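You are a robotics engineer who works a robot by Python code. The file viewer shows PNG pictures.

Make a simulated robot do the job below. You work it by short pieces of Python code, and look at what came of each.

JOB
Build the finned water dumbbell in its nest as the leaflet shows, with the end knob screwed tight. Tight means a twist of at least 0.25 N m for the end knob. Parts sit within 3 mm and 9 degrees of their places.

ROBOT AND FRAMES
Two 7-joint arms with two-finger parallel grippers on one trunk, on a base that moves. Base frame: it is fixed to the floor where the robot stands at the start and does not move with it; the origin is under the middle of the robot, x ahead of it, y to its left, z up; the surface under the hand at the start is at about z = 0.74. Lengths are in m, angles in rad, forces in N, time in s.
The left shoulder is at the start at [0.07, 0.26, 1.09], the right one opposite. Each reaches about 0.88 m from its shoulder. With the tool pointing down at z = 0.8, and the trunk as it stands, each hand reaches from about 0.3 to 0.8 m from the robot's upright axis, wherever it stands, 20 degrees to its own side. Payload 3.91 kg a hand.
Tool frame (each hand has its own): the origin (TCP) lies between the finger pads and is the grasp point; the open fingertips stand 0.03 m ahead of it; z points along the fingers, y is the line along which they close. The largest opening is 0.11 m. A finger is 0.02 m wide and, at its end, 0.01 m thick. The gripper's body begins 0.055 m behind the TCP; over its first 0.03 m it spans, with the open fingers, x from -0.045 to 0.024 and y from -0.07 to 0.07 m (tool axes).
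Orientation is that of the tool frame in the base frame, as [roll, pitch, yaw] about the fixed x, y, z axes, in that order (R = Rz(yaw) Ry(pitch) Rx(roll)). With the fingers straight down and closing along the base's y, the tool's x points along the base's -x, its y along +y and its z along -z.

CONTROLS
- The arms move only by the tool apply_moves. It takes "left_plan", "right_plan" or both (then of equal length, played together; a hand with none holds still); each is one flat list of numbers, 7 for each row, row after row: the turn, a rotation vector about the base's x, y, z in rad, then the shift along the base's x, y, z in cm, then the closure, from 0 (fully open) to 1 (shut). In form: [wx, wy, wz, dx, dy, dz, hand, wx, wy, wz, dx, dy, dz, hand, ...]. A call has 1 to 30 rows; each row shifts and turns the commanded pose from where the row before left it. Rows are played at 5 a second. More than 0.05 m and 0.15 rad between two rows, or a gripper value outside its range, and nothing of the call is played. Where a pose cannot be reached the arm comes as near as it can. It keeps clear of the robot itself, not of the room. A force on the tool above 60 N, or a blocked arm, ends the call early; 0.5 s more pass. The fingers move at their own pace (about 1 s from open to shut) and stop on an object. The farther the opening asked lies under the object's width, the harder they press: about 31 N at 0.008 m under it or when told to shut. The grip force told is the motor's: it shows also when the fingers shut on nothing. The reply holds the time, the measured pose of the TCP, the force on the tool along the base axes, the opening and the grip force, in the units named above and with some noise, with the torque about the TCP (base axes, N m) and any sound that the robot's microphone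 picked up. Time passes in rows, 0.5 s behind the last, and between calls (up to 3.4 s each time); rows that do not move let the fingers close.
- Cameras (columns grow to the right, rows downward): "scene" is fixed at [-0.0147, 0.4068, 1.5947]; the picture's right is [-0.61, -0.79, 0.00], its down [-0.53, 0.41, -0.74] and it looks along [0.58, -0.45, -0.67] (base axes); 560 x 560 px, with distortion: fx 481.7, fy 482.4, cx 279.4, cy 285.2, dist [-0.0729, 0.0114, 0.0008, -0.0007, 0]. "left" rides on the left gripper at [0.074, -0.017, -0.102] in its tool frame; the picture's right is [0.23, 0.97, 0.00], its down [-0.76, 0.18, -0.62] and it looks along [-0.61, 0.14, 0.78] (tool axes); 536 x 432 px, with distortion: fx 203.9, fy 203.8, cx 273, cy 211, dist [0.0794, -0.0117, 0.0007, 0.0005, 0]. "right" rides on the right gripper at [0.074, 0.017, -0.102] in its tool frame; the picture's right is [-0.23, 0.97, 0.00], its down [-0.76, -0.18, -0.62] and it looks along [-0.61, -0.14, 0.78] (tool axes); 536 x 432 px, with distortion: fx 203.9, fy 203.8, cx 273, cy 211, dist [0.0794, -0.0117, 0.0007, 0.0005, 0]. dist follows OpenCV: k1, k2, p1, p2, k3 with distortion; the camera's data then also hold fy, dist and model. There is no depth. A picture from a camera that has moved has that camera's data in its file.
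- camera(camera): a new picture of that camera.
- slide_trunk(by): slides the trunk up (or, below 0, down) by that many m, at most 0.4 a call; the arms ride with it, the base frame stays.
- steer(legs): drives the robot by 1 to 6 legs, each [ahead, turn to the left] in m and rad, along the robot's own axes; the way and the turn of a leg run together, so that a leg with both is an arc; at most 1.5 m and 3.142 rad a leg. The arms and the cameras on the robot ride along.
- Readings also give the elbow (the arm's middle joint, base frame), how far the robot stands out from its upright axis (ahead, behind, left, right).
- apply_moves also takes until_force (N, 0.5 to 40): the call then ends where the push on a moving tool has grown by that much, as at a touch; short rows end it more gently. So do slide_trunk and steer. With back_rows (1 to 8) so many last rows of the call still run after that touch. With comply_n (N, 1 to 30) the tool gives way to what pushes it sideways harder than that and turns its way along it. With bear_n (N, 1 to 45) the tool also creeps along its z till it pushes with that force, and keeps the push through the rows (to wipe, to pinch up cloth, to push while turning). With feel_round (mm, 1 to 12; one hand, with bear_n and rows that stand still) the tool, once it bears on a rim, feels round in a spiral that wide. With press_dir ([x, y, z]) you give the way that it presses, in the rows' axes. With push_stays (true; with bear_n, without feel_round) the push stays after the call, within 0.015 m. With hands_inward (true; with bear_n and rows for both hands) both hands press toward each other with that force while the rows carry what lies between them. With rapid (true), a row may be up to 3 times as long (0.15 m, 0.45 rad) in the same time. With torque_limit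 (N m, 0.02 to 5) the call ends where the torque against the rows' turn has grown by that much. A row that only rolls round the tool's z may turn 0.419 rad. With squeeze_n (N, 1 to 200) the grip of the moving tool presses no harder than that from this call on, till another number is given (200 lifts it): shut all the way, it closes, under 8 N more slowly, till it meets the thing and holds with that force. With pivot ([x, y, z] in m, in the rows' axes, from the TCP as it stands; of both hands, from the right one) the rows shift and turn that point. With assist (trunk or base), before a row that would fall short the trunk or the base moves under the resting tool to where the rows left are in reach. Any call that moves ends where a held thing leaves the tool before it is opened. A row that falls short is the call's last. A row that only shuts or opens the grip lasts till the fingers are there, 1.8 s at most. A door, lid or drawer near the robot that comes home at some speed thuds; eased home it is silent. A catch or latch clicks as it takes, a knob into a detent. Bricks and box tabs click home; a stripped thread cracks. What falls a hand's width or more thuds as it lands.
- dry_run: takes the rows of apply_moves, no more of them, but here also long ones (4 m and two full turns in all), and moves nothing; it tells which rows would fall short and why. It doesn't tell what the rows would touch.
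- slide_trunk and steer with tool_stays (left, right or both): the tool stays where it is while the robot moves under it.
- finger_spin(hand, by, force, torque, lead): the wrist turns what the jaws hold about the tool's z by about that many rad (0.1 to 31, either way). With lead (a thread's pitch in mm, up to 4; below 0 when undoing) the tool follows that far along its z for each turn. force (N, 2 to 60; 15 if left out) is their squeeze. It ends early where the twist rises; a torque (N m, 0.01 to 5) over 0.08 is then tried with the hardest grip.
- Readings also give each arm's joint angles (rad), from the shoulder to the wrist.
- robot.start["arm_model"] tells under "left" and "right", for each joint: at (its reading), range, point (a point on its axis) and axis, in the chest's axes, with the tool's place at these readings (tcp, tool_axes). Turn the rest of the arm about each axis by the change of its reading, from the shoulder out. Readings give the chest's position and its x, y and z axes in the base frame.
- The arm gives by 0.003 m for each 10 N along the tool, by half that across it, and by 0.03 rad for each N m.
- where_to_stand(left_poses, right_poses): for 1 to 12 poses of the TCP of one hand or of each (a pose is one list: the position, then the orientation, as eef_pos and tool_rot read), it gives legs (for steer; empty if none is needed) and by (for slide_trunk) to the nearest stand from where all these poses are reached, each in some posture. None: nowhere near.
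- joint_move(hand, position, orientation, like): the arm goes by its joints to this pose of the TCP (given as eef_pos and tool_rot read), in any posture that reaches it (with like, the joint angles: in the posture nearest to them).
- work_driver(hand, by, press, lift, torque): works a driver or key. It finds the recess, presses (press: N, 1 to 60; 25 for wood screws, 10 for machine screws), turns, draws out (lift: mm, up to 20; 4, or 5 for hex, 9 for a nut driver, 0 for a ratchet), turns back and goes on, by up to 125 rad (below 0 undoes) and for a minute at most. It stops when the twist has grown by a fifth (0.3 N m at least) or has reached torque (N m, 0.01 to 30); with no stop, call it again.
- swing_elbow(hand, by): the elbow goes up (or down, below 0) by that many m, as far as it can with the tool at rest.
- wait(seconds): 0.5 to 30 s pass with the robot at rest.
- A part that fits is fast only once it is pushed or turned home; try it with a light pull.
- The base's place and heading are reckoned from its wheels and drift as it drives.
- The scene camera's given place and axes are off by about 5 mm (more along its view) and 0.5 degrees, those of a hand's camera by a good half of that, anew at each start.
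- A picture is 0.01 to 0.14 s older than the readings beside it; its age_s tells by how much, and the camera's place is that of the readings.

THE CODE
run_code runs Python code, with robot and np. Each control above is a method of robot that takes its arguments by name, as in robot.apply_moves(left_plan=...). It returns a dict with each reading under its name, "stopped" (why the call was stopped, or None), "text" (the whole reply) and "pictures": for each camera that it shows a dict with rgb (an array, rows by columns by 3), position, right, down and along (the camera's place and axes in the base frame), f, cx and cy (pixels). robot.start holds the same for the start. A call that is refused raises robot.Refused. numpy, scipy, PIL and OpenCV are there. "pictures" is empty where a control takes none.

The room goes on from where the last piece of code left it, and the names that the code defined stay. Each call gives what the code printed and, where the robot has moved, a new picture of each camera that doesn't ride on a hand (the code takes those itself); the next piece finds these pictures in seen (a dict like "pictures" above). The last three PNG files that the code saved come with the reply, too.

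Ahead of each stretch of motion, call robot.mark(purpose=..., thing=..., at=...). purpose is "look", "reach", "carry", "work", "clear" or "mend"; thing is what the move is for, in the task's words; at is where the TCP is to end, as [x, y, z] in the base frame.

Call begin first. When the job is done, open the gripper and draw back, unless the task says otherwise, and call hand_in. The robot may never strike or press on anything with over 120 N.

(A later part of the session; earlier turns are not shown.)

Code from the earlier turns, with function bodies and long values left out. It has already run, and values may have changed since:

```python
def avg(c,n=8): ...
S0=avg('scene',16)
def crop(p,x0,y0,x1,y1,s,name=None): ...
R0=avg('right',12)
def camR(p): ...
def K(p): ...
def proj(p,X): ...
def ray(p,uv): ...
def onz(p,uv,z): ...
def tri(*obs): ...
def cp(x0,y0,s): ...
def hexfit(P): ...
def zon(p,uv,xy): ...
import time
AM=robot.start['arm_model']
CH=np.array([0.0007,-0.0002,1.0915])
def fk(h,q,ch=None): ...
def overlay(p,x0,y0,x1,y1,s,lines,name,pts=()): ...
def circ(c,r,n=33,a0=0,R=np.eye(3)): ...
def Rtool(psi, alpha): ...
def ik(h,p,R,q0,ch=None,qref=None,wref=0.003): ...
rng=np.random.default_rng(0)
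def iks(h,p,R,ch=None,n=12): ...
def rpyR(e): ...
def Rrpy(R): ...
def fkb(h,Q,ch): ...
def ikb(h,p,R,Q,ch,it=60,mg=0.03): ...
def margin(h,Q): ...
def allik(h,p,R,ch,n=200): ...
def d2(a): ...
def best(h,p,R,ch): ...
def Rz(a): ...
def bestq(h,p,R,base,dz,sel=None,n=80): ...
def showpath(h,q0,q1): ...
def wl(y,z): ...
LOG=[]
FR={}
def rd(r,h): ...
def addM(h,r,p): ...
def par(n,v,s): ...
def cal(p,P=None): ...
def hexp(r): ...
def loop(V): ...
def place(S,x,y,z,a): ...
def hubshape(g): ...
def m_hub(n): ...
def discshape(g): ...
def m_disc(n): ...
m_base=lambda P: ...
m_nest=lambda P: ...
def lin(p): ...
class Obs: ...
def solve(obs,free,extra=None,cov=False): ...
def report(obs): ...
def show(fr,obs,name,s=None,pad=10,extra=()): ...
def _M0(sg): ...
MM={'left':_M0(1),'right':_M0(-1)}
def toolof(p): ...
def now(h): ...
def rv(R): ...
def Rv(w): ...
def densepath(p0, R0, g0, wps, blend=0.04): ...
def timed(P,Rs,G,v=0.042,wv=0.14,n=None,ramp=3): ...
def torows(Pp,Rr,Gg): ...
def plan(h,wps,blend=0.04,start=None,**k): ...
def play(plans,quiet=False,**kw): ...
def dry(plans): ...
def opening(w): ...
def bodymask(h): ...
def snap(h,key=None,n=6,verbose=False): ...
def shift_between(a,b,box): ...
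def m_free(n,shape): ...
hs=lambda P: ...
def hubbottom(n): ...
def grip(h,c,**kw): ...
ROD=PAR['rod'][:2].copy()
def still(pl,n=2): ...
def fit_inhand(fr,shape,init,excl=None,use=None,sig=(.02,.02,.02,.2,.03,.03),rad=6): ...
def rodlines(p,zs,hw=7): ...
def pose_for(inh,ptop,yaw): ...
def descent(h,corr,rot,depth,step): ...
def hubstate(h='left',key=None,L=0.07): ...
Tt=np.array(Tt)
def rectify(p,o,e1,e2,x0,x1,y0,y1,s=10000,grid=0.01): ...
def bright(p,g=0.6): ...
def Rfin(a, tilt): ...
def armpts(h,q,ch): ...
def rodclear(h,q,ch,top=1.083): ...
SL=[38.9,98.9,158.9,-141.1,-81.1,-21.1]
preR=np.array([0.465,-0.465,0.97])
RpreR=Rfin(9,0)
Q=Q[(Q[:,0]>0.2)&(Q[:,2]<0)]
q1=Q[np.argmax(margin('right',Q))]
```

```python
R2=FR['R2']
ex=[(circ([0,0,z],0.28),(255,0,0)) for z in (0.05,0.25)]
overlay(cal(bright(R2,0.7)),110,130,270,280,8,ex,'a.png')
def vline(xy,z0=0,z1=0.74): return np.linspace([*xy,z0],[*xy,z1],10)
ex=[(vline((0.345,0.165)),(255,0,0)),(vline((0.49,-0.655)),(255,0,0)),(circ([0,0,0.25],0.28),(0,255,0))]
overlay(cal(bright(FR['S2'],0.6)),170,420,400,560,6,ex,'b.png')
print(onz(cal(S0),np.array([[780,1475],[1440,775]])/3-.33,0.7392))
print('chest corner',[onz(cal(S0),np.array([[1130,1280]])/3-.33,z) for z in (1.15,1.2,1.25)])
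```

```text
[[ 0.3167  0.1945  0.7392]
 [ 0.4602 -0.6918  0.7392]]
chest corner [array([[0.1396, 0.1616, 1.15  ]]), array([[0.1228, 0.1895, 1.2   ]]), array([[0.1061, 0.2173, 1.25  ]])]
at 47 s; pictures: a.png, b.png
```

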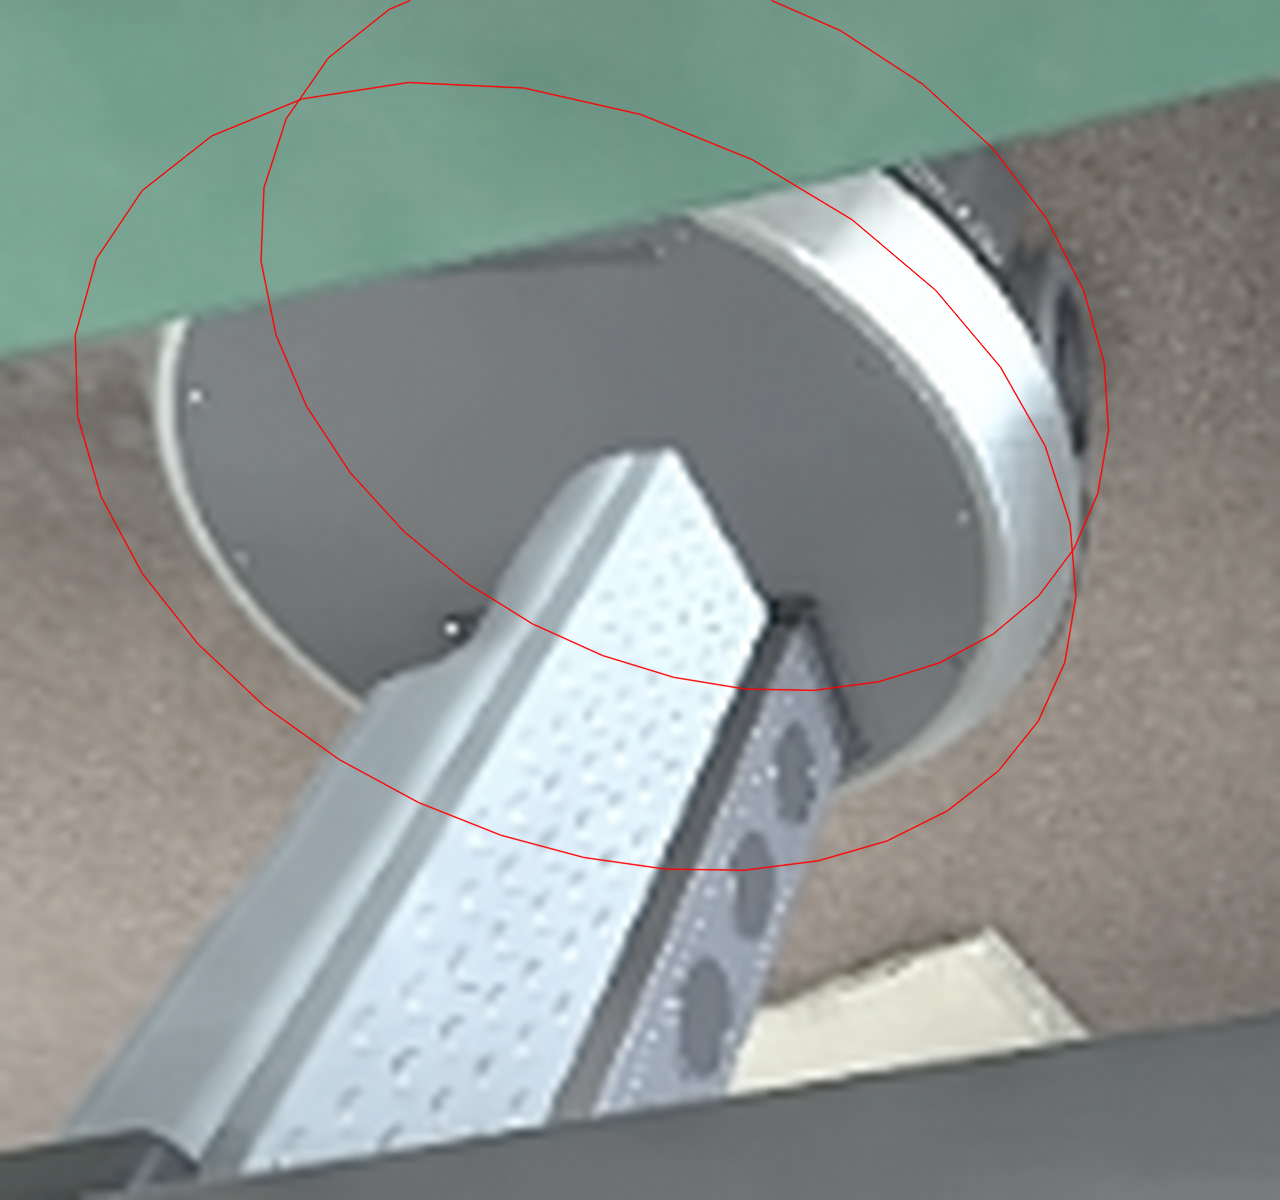

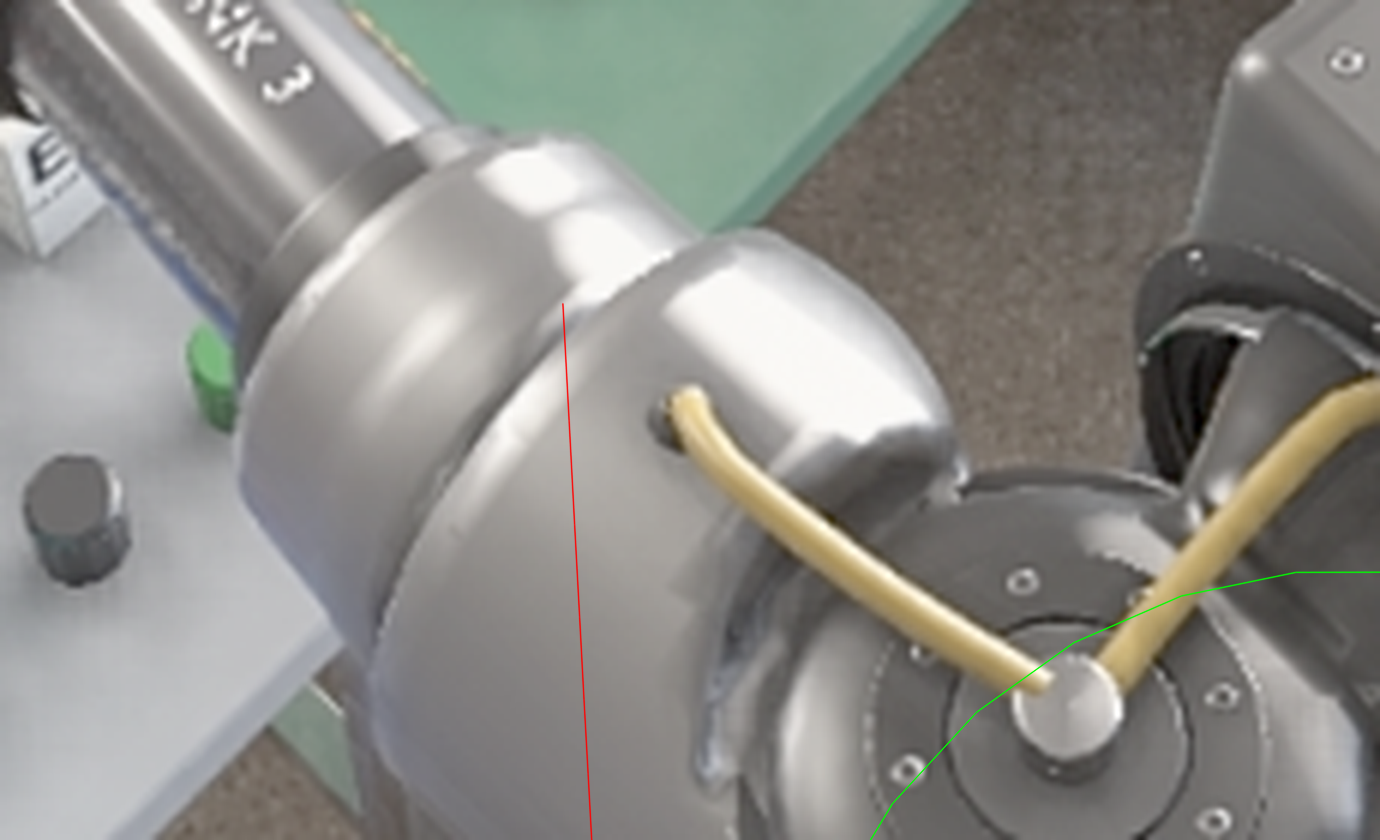

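```python
print('right leg foot',onz(cal(R0),np.array([1205,465])/5,0.0))
def goodq(h,p,R,base,dz,n=24):
    B=Rz(base[2]); pl_=B.T@(np.array(p)-[base[0],base[1],0]); ch=CH+[0,0,dz]
    Q=np.c_[rng.uniform(1.3,2.4,n),rng.uniform(-0.1,0.9,n),rng.uniform(-2.4,-1.3,n),rng.uniform(1.0,2.1,n),rng.uniform(-1.2,-0.3,n),rng.uniform(-0.6,0.6,n),rng.uniform(-2.8,2.8,n)]
    Q,e=ikb(h,pl_,B.T@R,Q,ch,it=25); Q=Q[(e<5e-4)&(Q[:,3]>0.6)&(Q[:,2]<-0.9)&(Q[:,0]>0.2)]
    if not len(Q): return None
    return Q[np.argmax(margin(h,Q))]
def mg_(h,p,R,base,dz):
    q=goodq(h,p,R,base,dz); return -1 if q is None else margin(h,q)
TL,GX=18,0.042
low={f'fin{i}':('right',np.r_[Tt[i,:2]+GX*d2(9),z],Rfin(9,TL)) for i,z in ((0,0.81),(3,0.81),(5,0.81),(6,0.81),(7,0.81),(11,0.81))}
low.update({f'up{i}':('right',np.r_[Tt[i,:2]+GX*d2(9),0.93],Rfin(9,TL)) for i in (3,5,7)})
low.update({f's{a:.0f}':('right',np.r_[ROD+(0.0185+GX)*d2(a),z],Rfin(a,TL)) for a,z in ((38.9,0.95),(158.9,0.85),(-141.1,0.85),(-21.1,0.95))})
oth={'f5v':('right',np.r_[Tt[11,:2]+0.03*d2(9),0.81],Rfin(9,0)),
 'dA':('left',[0.589,-0.016,0.767],Rtool(-33.6,55)),'dB':('left',[0.447,-0.047,0.767],Rtool(-53.8,55)),'dC':('left',[0.454,0.081,0.767],Rtool(-30.6,55)),'hubB':('left',[0.81,0.011,0.787],Rtool(-43,55)),
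 'rodtop':('left',[0.538,-0.244,1.15],Rtool(-51,55)),'rodbot':('left',[0.53,-0.237,0.87],Rtool(-51,55)),'knobL':('left',[0.61,0.172,0.775],Rtool(0,0)),'krodL':('left',[0.5437,-0.25,1.12],Rtool(-51,0)),
 'knobR':('right',[0.61,0.172,0.775],Rtool(30,0)),'krodR':('right',[0.5437,-0.25,1.12],Rtool(30,0))}
t0=time.time()
for base in [(0,0,0),(0.06,-0.02,0),(0.10,-0.08,0),(0.11,-0.11,0),(0.11,-0.10,-0.2),(0.11,-0.10,0.15)]:
    print(base,'leg clear',round(np.hypot(0.325-base[0],0.155-base[1])-0.27,3))
    for dz in (0.03,0.12):
        print('  ',dz,' '.join(f'{k}:{mg_(h,p,R,base,dz):.2f}' for k,(h,p,R) in {**low,**oth}.items()).replace('-1.00','--'))
print(time.time()-t0)
```

```text
right leg foot [[ 0.4961 -0.6535  0.    ]]
(0, 0, 0) leg clear 0.09
   0.03 fin0:0.16 fin3:-- fin5:-- fin6:-- fin7:-- fin11:-- up3:-- up5:-- up7:-- s39:0.11 s159:0.32 s-141:0.42 s-21:0.13 f5v:-- dA:0.76 dB:0.48 dC:0.29 hubB:-- rodtop:0.22 rodbot:0.27 knobL:0.38 krodL:-- knobR:-- krodR:0.22
   0.12 fin0:0.23 fin3:-- fin5:-- fin6:-- fin7:-- fin11:-- up3:-- up5:-- up7:-- s39:0.16 s159:0.23 s-141:0.53 s-21:0.22 f5v:-- dA:0.71 dB:0.70 dC:0.54 hubB:-- rodtop:0.22 rodbot:0.28 knobL:0.42 krodL:-- knobR:-- krodR:0.26
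(0.06, -0.02, 0) leg clear 0.048
   0.03 fin0:0.19 fin3:0.10 fin5:-- fin6:0.09 fin7:-- fin11:-- up3:-- up5:-- up7:-- s39:0.22 s159:0.14 s-141:0.19 s-21:0.22 f5v:0.08 dA:0.58 dB:0.31 dC:0.12 hubB:0.68 rodtop:0.26 rodbot:0.29 knobL:0.41 krodL:-- knobR:-- krodR:0.30
   0.12 fin0:0.29 fin3:0.23 fin5:-- fin6:0.06 fin7:-- fin11:-- up3:0.11 up5:-- up7:-- s39:0.20 s159:0.28 s-141:0.32 s-21:0.33 f5v:-- dA:0.80 dB:0.54 dC:0.40 hubB:0.56 rodtop:0.24 rodbot:0.36 knobL:0.45 krodL:-- knobR:-- krodR:0.34
(0.1, -0.08, 0) leg clear 0.055
   0.03 fin0:0.25 fin3:0.14 fin5:0.14 fin6:0.18 fin7:0.19 fin11:-- up3:0.07 up5:-- up7:0.09 s39:0.25 s159:0.08 s-141:0.04 s-21:0.35 f5v:0.30 dA:0.39 dB:0.15 dC:-- hubB:0.89 rodtop:0.39 rodbot:0.41 knobL:0.41 krodL:-- knobR:-- krodR:0.35
   0.12 fin0:0.31 fin3:0.27 fin5:0.20 fin6:0.28 fin7:0.25 fin11:-- up3:0.15 up5:0.11 up7:0.13 s39:0.30 s159:0.22 s-141:0.18 s-21:0.39 f5v:0.40 dA:0.63 dB:0.40 dC:0.29 hubB:0.79 rodtop:0.34 rodbot:0.47 knobL:0.45 krodL:-- knobR:-- krodR:0.42
(0.11, -0.11, 0) leg clear 0.071
   0.03 fin0:0.27 fin3:0.18 fin5:0.14 fin6:0.25 fin7:0.19 fin11:0.06 up3:0.09 up5:-- up7:0.13 s39:0.33 s159:0.11 s-141:-- s-21:0.41 f5v:0.33 dA:0.34 dB:0.10 dC:-- hubB:0.96 rodtop:0.44 rodbot:0.40 knobL:0.39 krodL:-- knobR:-- krodR:0.39
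   0.12 fin0:0.32 fin3:0.28 fin5:0.26 fin6:0.29 fin7:0.24 fin11:-- up3:0.17 up5:0.12 up7:0.19 s39:0.32 s159:0.24 s-141:0.16 s-21:0.39 f5v:0.43 dA:0.58 dB:0.36 dC:0.29 hubB:0.88 rodtop:0.36 rodbot:0.54 knobL:0.44 krodL:0.04 knobR:-- krodR:0.42
(0.11, -0.1, -0.2) leg clear 0.064
   0.03 fin0:0.28 fin3:0.22 fin5:0.14 fin6:0.18 fin7:0.15 fin11:-- up3:0.12 up5:0.04 up7:0.06 s39:0.16 s159:0.27 s-141:0.20 s-21:0.36 f5v:0.34 dA:0.21 dB:-- dC:-- hubB:0.88 rodtop:0.30 rodbot:0.26 knobL:0.37 krodL:0.22 knobR:-- krodR:0.43
   0.12 fin0:0.32 fin3:0.26 fin5:0.15 fin6:0.20 fin7:0.06 fin11:-- up3:0.19 up5:0.13 up7:0.13 s39:0.15 s159:0.26 s-141:0.33 s-21:0.41 f5v:0.40 dA:0.48 dB:0.27 dC:0.15 hubB:1.05 rodtop:0.20 rodbot:0.41 knobL:0.45 krodL:0.24 knobR:-- krodR:0.51
(0.11, -0.1, 0.15) leg clear 0.064
   0.03 fin0:0.21 fin3:0.12 fin5:0.10 fin6:0.24 fin7:0.21 fin11:0.10 up3:-- up5:-- up7:0.09 s39:0.29 s159:-- s-141:-- s-21:0.37 f5v:0.29 dA:0.46 dB:0.19 dC:0.08 hubB:0.71 rodtop:0.32 rodbot:0.34 knobL:0.40 krodL:-- knobR:-- krodR:0.34
   0.12 fin0:0.31 fin3:0.25 fin5:0.25 fin6:0.30 fin7:0.29 fin11:0.22 up3:0.11 up5:0.06 up7:0.17 s39:0.32 s159:0.09 s-141:0.04 s-21:0.41 f5v:0.43 dA:0.69 dB:0.44 dC:0.35 hubB:0.61 rodtop:0.27 rodbot:0.43 knobL:0.43 krodL:-- knobR:-- krodR:0.25
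18.35176920890808
at 47 s; pictures: none, as the robot has not moved
```

```python
TL,GX=16,0.042
low={f'fin{i}':('right',np.r_[Tt[i,:2]+GX*d2(9),0.81],Rfin(9,TL)) for i in (0,3,4,6,7)}
low.update({f'up{i}':('right',np.r_[Tt[i,:2]+GX*d2(9),0.92],Rfin(9,TL)) for i in (3,4,6,7)})
low.update({f's{a:.0f}':('right',np.r_[ROD+(0.0185+GX)*d2(a),z],Rfin(a,TL)) for a,z in ((38.9,0.95),(158.9,0.85),(-141.1,0.85),(-21.1,0.95))})
hi={f'h{a:.0f}':('right',np.r_[ROD+0.05*d2(a),1.15],Rtool(a+180,0)) for a in SL}
hi.update({'f5v':('right',np.r_[Tt[11,:2]+0.03*d2(9),0.81],Rtool(189,0)),'f5up':('right',np.r_[Tt[11,:2]+0.03*d2(9),0.92],Rtool(189,0)),'n5v':('right',np.r_[Tt[5,:2]+0.03*d2(9),0.81],Rtool(189,0))})
o2={k:v for k,v in oth.items() if v[0]=='left'}
for base in [(0.11,-0.06,-0.2),(0.115,-0.075,-0.17),(0.125,-0.085,-0.17)]:
    print(base,'leg clear',round(np.hypot(0.35-base[0],0.155-base[1])-0.27,3))
    for dz in (0.12,0.18):
        print('  ',dz,' '.join(f'{k}:{mg_(h,p,R,base,dz):.2f}' for k,(h,p,R) in {**low,**hi,**o2}.items()).replace('-1.00','--'))
pl_,Rl_=now('left'); pr_,Rr_=now('right')
for base in [(0,0,0),(0,0,-0.3),(0,0,-0.58),(0.06,-0.04,-0.58),(0.115,-0.075,-0.58),(0.115,-0.075,-0.17)]:
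    print(base,goodq('left',pl_,Rl_,base,0.14),goodq('right',pr_,Rr_,base,0.14))
```

```text
(0.11, -0.06, -0.2) leg clear 0.052
   0.12 fin0:0.31 fin3:0.25 fin4:0.23 fin6:0.23 fin7:0.05 up3:0.20 up4:0.18 up6:0.16 up7:0.08 s39:0.27 s159:0.28 s-141:0.34 s-21:0.37 h39:0.29 h99:0.48 h159:0.44 h-141:0.44 h-81:0.42 h-21:0.09 f5v:0.29 f5up:0.28 n5v:0.42 dA:0.51 dB:0.25 dC:0.03 hubB:1.06 rodtop:0.33 rodbot:0.51 knobL:0.45 krodL:0.13
   0.18 fin0:0.29 fin3:0.32 fin4:0.24 fin6:-- fin7:-- up3:0.16 up4:0.21 up6:0.21 up7:0.12 s39:0.26 s159:0.27 s-141:0.46 s-21:0.38 h39:0.46 h99:0.50 h159:0.39 h-141:0.38 h-81:0.38 h-21:0.11 f5v:-- f5up:0.33 n5v:0.49 dA:0.70 dB:0.39 dC:0.24 hubB:0.99 rodtop:0.32 rodbot:0.61 knobL:0.50 krodL:0.14
(0.115, -0.075, -0.17) leg clear 0.059
   0.12 fin0:0.31 fin3:0.28 fin4:0.25 fin6:0.26 fin7:0.22 up3:0.17 up4:0.14 up6:0.22 up7:0.19 s39:0.27 s159:0.32 s-141:0.29 s-21:0.39 h39:0.45 h99:0.52 h159:0.42 h-141:0.40 h-81:0.43 h-21:0.13 f5v:0.40 f5up:0.30 n5v:0.43 dA:0.50 dB:0.26 dC:0.07 hubB:1.07 rodtop:0.30 rodbot:0.49 knobL:0.46 krodL:0.14
   0.18 fin0:0.31 fin3:0.33 fin4:0.32 fin6:0.26 fin7:0.06 up3:0.25 up4:0.23 up6:0.24 up7:0.21 s39:0.27 s159:0.30 s-141:0.42 s-21:0.40 h39:0.46 h99:0.48 h159:0.35 h-141:0.34 h-81:0.44 h-21:0.09 f5v:0.26 f5up:0.35 n5v:0.50 dA:0.68 dB:0.41 dC:0.29 hubB:0.99 rodtop:0.28 rodbot:0.63 knobL:0.51 krodL:0.14
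(0.125, -0.085, -0.17) leg clear 0.059
   0.12 fin0:0.34 fin3:0.30 fin4:0.28 fin6:0.25 fin7:0.24 up3:0.20 up4:0.19 up6:0.23 up7:0.21 s39:0.28 s159:0.30 s-141:0.26 s-21:0.42 h39:0.48 h99:0.49 h159:0.39 h-141:0.37 h-81:0.44 h-21:0.13 f5v:0.41 f5up:0.29 n5v:0.43 dA:0.47 dB:0.19 dC:0.06 hubB:1.06 rodtop:0.24 rodbot:0.44 knobL:0.46 krodL:0.18
   0.18 fin0:0.33 fin3:0.33 fin4:0.31 fin6:0.28 fin7:0.24 up3:0.21 up4:0.23 up6:0.27 up7:0.22 s39:0.25 s159:0.26 s-141:0.39 s-21:0.41 h39:0.44 h99:0.49 h159:0.33 h-141:0.31 h-81:0.44 h-21:0.20 f5v:0.44 f5up:0.36 n5v:0.48 dA:0.67 dB:0.37 dC:0.28 hubB:0.77 rodtop:0.23 rodbot:0.59 knobL:0.51 krodL:0.17
(0, 0, 0) [ 0.9841  0.4705 -1.7799  1.8528  0.1081 -0.9013 -1.8457] [ 2.0636  1.0298 -2.3207  1.8419 -1.1974  0.1561 -0.9798]
(0, 0, -0.3) [ 1.0313  0.7293 -2.0955  2.0655  0.6977 -1.0276 -2.0322] [ 1.8718  0.5504 -2.1572  1.5159 -1.1564  0.2801 -1.0789]
(0, 0, -0.58) [ 0.5115  0.98   -1.7109  2.2292  1.1478 -0.9467 -2.5515] [ 1.7949  0.0683 -2.1755  1.0597 -1.1462  0.479  -1.2808]
(0.06, -0.04, -0.58) [ 1.1255  0.7325 -2.2913  2.3697 -1.2761 -1.9051  0.2256] [ 1.8781  0.195  -2.1529  1.5156 -1.0628  0.3305 -0.9905]
(0.115, -0.075, -0.58) None [ 1.9206  0.2582 -2.1346  1.8197 -1.0342  0.2189 -0.7832]
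(0.115, -0.075, -0.17) [ 0.5796  0.7762 -1.88    2.2925  1.1043 -0.8967 -2.7782] [ 1.9831  0.8456 -2.1732  2.2511 -1.1788  0.0363 -0.5669]
at 47 s; pictures: none, as the robot has not moved
```

```python
def finpose(Txy,a,ztop,TL,FT,depth=0.018):
    R=Rfin(a,TL); F=np.r_[np.array(Txy)+FT*d2(a),ztop-depth]; return F-0.03*R[:,2],R
for TL,FT in ((13,0.030),(10,0.034)):
  low={f'fin{i}':('right',*finpose(Tt[i,:2],9,0.811,TL,FT)) for i in (0,3,4,5,6,7)}
  low.update({f'up{i}':('right',*finpose(Tt[i,:2],9,0.90,TL,FT)) for i in (3,4,6,7)})
  low.update({f's{a:.0f}':('right',*finpose(ROD+0.0185*d2(a),a,z,TL,FT)) for a,z in ((38.9,0.95),(158.9,0.846),(-141.1,0.846),(-21.1,0.95))})
  hi2={k:v for k,v in hi.items() if k[0]=='h' or k=='n5v'}; hi2['f5t']=('right',np.r_[Tt[11,:2]+0.025*d2(9),0.815],Rtool(189,-12)); hi2['f5tup']=('right',np.r_[Tt[11,:2]+0.025*d2(9),0.9],Rtool(189,-12)); hi2['f4v']=('right',np.r_[Tt[10,:2]+0.025*d2(9),0.815],Rtool(189,0)); hi2['f5v']=('right',np.r_[Tt[11,:2]+0.025*d2(9),0.815],Rtool(189,0))
  for base in [(0.07,0,0),(0.085,-0.02,0)]:
    print(TL,base,'leg clear',round(np.hypot(0.35-base[0],0.155-base[1])-0.27,3))
    for dz in (0.07,0.13):
        print('  ',dz,' '.join(f'{k}:{mg_(h,p,R,base,dz):.2f}' for k,(h,p,R) in {**low,**(hi2 if TL==13 else {})}.items()).replace('-1.00','--'))
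TL,FT=13,0.03
for dz in (0.07,0.13):
  for a in SL:
    p,R=finpose(ROD+0.0185*d2(a),a,0.846,TL,FT); ch=CH+[0.07,0,dz]
    Q=allik('right',p,R,ch); Q=Q[(Q[:,0]>0.2)&(Q[:,2]<-0.9)&(Q[:,3]>0.6)]; Q=Q[np.argsort(Q[:,2])]; Q=Q[np.linspace(0,len(Q)-1,5).astype(int)]
    print(dz,a,[(round(q[2],2),round(q[6],2),round(rodclear('right',q,ch),3)) for q in Q.tolist()])
```

```text
13 (0.07, 0, 0) leg clear 0.05
   0.07 fin0:0.26 fin3:0.22 fin4:0.20 fin5:0.17 fin6:0.24 fin7:0.18 up3:0.10 up4:0.09 up6:0.16 up7:0.12 s39:0.27 s159:0.19 s-141:0.25 s-21:0.32 h39:0.13 h99:0.36 h159:0.35 h-141:0.28 h-81:0.23 h-21:0.05 n5v:0.36 f5t:0.50 f5tup:0.35 f4v:0.32 f5v:0.05
   0.13 fin0:0.32 fin3:0.29 fin4:0.28 fin5:0.11 fin6:0.27 fin7:0.25 up3:0.17 up4:0.17 up6:0.19 up7:0.17 s39:0.28 s159:0.29 s-141:0.34 s-21:0.34 h39:0.34 h99:0.38 h159:0.35 h-141:0.31 h-81:0.26 h-21:-- n5v:0.44 f5t:0.57 f5tup:0.41 f4v:0.28 f5v:--
13 (0.085, -0.02, 0) leg clear 0.048
   0.07 fin0:0.26 fin3:0.18 fin4:0.20 fin5:0.17 fin6:0.25 fin7:0.24 up3:0.12 up4:0.08 up6:0.09 up7:0.16 s39:0.30 s159:0.15 s-141:0.18 s-21:0.34 h39:0.33 h99:0.26 h159:0.36 h-141:0.25 h-81:0.26 h-21:-- n5v:0.33 f5t:0.51 f5tup:0.36 f4v:0.35 f5v:0.32
   0.13 fin0:0.30 fin3:0.29 fin4:0.29 fin5:0.27 fin6:0.24 fin7:0.29 up3:0.20 up4:0.18 up6:0.23 up7:0.20 s39:0.32 s159:0.25 s-141:0.28 s-21:0.29 h39:0.37 h99:0.39 h159:0.30 h-141:0.31 h-81:0.19 h-21:-- n5v:0.42 f5t:0.54 f5tup:0.43 f4v:0.41 f5v:0.37
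10 (0.07, 0, 0) leg clear 0.05
   0.07 fin0:0.25 fin3:0.22 fin4:0.22 fin5:0.22 fin6:0.26 fin7:0.23 up3:0.14 up4:0.12 up6:0.18 up7:0.17 s39:0.28 s159:0.21 s-141:0.26 s-21:0.28
   0.13 fin0:0.35 fin3:0.32 fin4:0.29 fin5:0.29 fin6:0.31 fin7:0.27 up3:0.19 up4:0.18 up6:0.21 up7:0.20 s39:0.33 s159:0.31 s-141:0.36 s-21:0.34
10 (0.085, -0.02, 0) leg clear 0.048
   0.07 fin0:0.28 fin3:0.23 fin4:0.24 fin5:0.23 fin6:0.28 fin7:0.27 up3:0.15 up4:0.12 up6:0.21 up7:0.19 s39:0.33 s159:0.17 s-141:0.20 s-21:0.31
   0.13 fin0:0.34 fin3:0.32 fin4:0.30 fin5:0.32 fin6:0.32 fin7:0.32 up3:0.20 up4:0.20 up6:0.25 up7:0.25 s39:0.33 s159:0.27 s-141:0.30 s-21:0.34
0.07 38.9 [(-2.54, -0.85, np.float64(0.017)), (-2.4, -0.92, np.float64(0.017)), (-2.02, -1.05, np.float64(0.017)), (-1.96, -1.07, np.float64(0.017)), (-1.94, -1.07, np.float64(0.017))]
0.07 98.9 [(-2.53, -1.57, np.float64(0.017)), (-2.3, -1.62, np.float64(0.017)), (-2.14, -1.65, np.float64(0.017)), (-1.97, -1.68, np.float64(0.017)), (-1.95, -1.68, np.float64(0.017))]
0.07 158.9 [(-2.54, -2.56, np.float64(0.017)), (-2.42, -2.56, np.float64(0.017)), (-2.18, -2.56, np.float64(0.017)), (-1.94, -2.55, np.float64(0.017)), (-1.9, -2.55, np.float64(0.017))]
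0.07 -141.1 [(-2.53, 2.2, np.float64(0.017)), (-2.12, 2.19, np.float64(0.017)), (-1.55, 2.18, np.float64(0.017)), (-1.45, 2.18, np.float64(0.017)), (-1.43, 2.18, np.float64(0.017))]
0.07 -81.1 [(-2.54, 0.98, np.float64(0.017)), (-1.87, 0.85, np.float64(0.017)), (-1.57, 0.81, np.float64(0.017)), (-1.45, 0.8, np.float64(0.017)), (-1.43, 0.8, np.float64(0.017))]
0.07 -21.1 [(-2.54, -0.02, np.float64(0.013)), (-2.06, -0.21, np.float64(0.017)), (-1.83, -0.27, np.float64(0.017)), (-1.79, -0.28, np.float64(0.017)), (-1.79, -0.28, np.float64(0.017))]
0.13 38.9 [(-2.54, -0.88, np.float64(0.017)), (-2.16, -1.04, np.float64(0.017)), (-1.96, -1.11, np.float64(0.017)), (-1.91, -1.13, np.float64(0.017)), (-1.89, -1.13, np.float64(0.017))]
0.13 98.9 [(-2.54, -1.6, np.float64(0.017)), (-2.54, -1.6, np.float64(0.017)), (-2.44, -1.63, np.float64(0.017)), (-2.1, -1.71, np.float64(0.017)), (-1.96, -1.74, np.float64(0.017))]
0.13 158.9 [(-2.54, -2.61, np.float64(0.009)), (-2.53, -2.61, np.float64(0.009)), (-2.29, -2.63, np.float64(0.008)), (-1.97, -2.65, np.float64(0.006)), (-1.89, -2.65, np.float64(0.005))]
0.13 -141.1 [(-2.54, 2.12, np.float64(0.017)), (-2.2, 2.09, np.float64(0.017)), (-1.6, 2.05, np.float64(0.017)), (-1.36, 2.04, np.float64(0.017)), (-1.28, 2.03, np.float64(0.017))]
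0.13 -81.1 [(-2.54, 0.93, np.float64(0.017)), (-2.05, 0.81, np.float64(0.017)), (-1.47, 0.71, np.float64(0.017)), (-1.33, 0.69, np.float64(0.017)), (-1.29, 0.68, np.float64(0.017))]
0.13 -21.1 [(-2.54, -0.04, np.float64(0.015)), (-2.26, -0.18, np.float64(0.017)), (-1.82, -0.33, np.float64(0.017)), (-1.72, -0.36, np.float64(0.017)), (-1.7, -0.36, np.float64(0.017))]
at 47 s; pictures: none, as the robot has not moved
```

```python
robot.mark(purpose='reach',thing='first fin',at=[0.545,-0.447,0.82])
r=robot.slide_trunk(by=0.10,tool_stays='right'); LOG.append(r); print(r['stopped'],r['chest position'],r['right_eef_pos'],r['left_eef_pos'])
r=robot.steer(legs=[[0.07,0.0]]); LOG.append(r); print(r['text'])
p=snap('right','R3'); crop(bright(p,0.8),0,0,536,432,3,'a.png')
p=snap('left','L12'); crop(bright(p,0.8),0,0,536,432,2,'b.png')
```

```text
None [-0.0004, -0.0004, 1.19] [0.4643, -0.4656, 0.9687] [0.5297, 0.0245, 0.9283]
clock: 50.5
left_eef_pos: [0.6003, 0.0252, 0.9296]
left_tool_rot: [3.138, -0.958, -0.587]
left_contact_force: [-0.6, -0.6, 0.0]
left_torque: [0.0, -0.02, 0.0]
left_width: 0.0819
left_finger_force: 0.0
left_joint angles: [1.656, 0.354, -2.087, 2.124, -0.421, -0.97, -0.866]
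left_elbow: [0.5026, 0.3671, 1.2053]
right_eef_pos: [0.5338, -0.464, 0.9713]
right_tool_rot: [3.138, -0.004, 0.156]
right_contact_force: [-1.1, 0.2, -0.9]
right_torque: [0.0, -0.01, -0.02]
right_width: 0.11
right_finger_force: 0.1
right_joint angles: [2.246, 0.984, -2.454, 1.873, -1.187, 0.25, -0.951]
right_elbow: [0.332, -0.5624, 1.3119]
trunk travel left (down, up): [-0.699, 0.241]
robot x, y, heading: [0.0715, -0.0, 0.004]
stands out: [0.582, 0.284, 0.439, 0.648]
chest position: [0.0699, -0.0002, 1.1896]
chest axes: [[1.0, 0.0, 0.0015], [0.0, 1.0, 0.0], [-0.0015, 0.0, 1.0]]
at 51 s; pictures: scene, a.png, b.png
```

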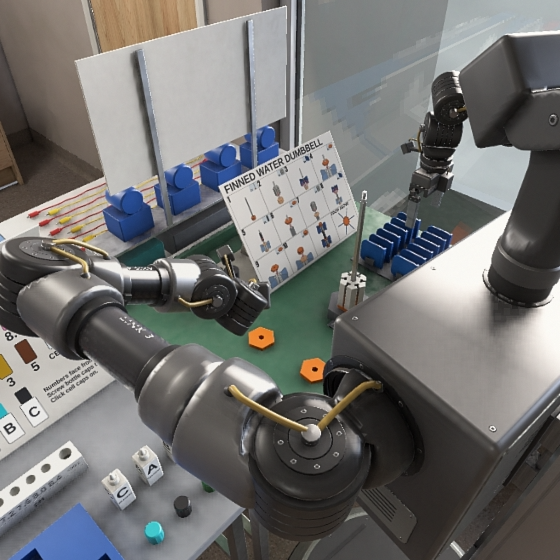

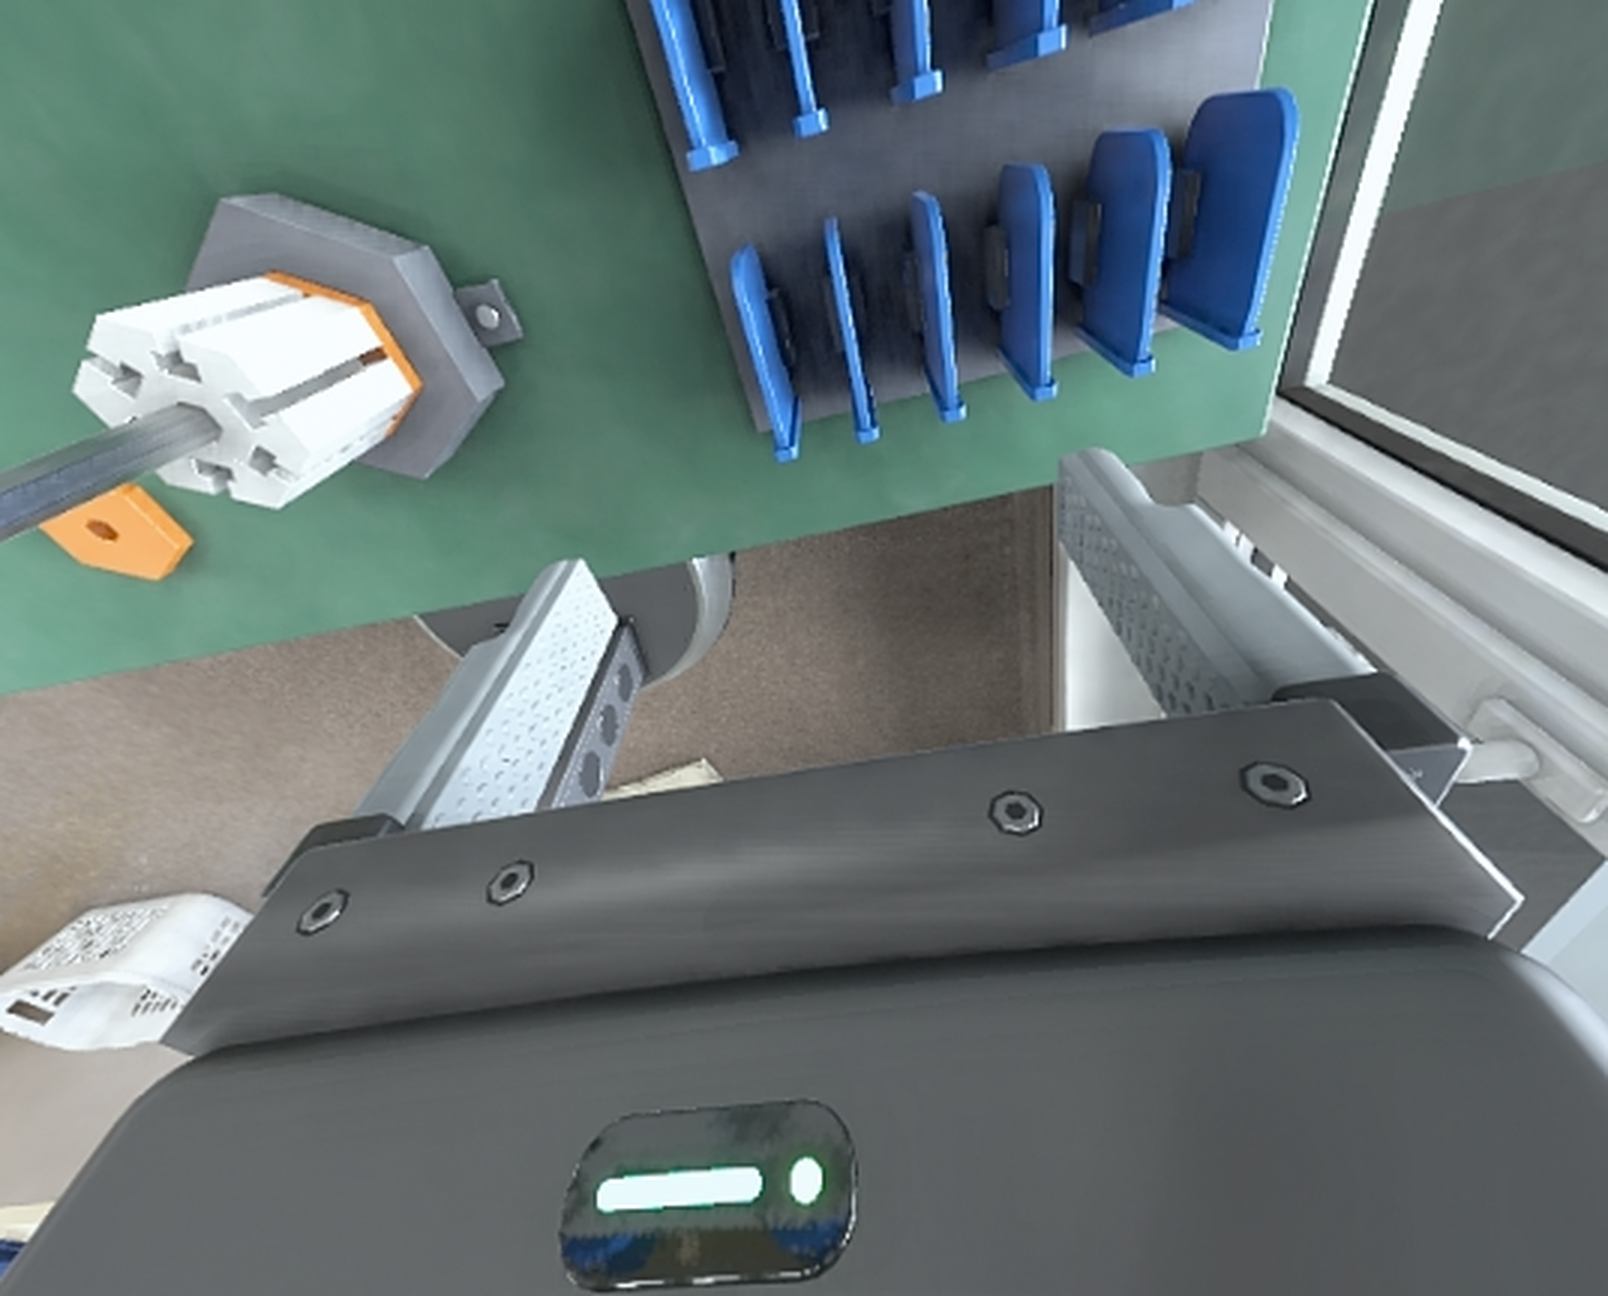

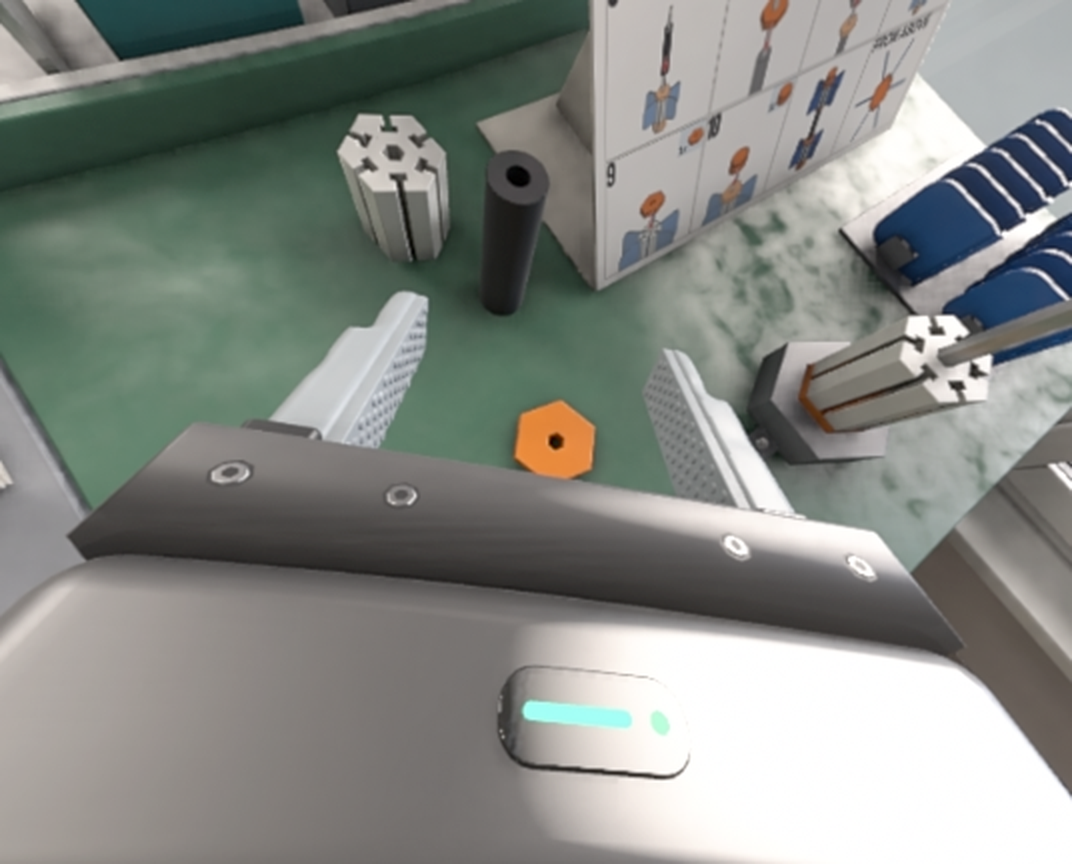

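```python
CH=np.array([0.07,-0.0002,1.19])
crop(FR['R3'],235,20,440,160,7.5,'a.png')
crop(FR['R2'],225,0,465,100,6.5,'b.png')
crop(FR['R3'],220,10,330,62,14,'c.png')
```

```text
at 51 s; pictures: a.png, b.png, c.png
```

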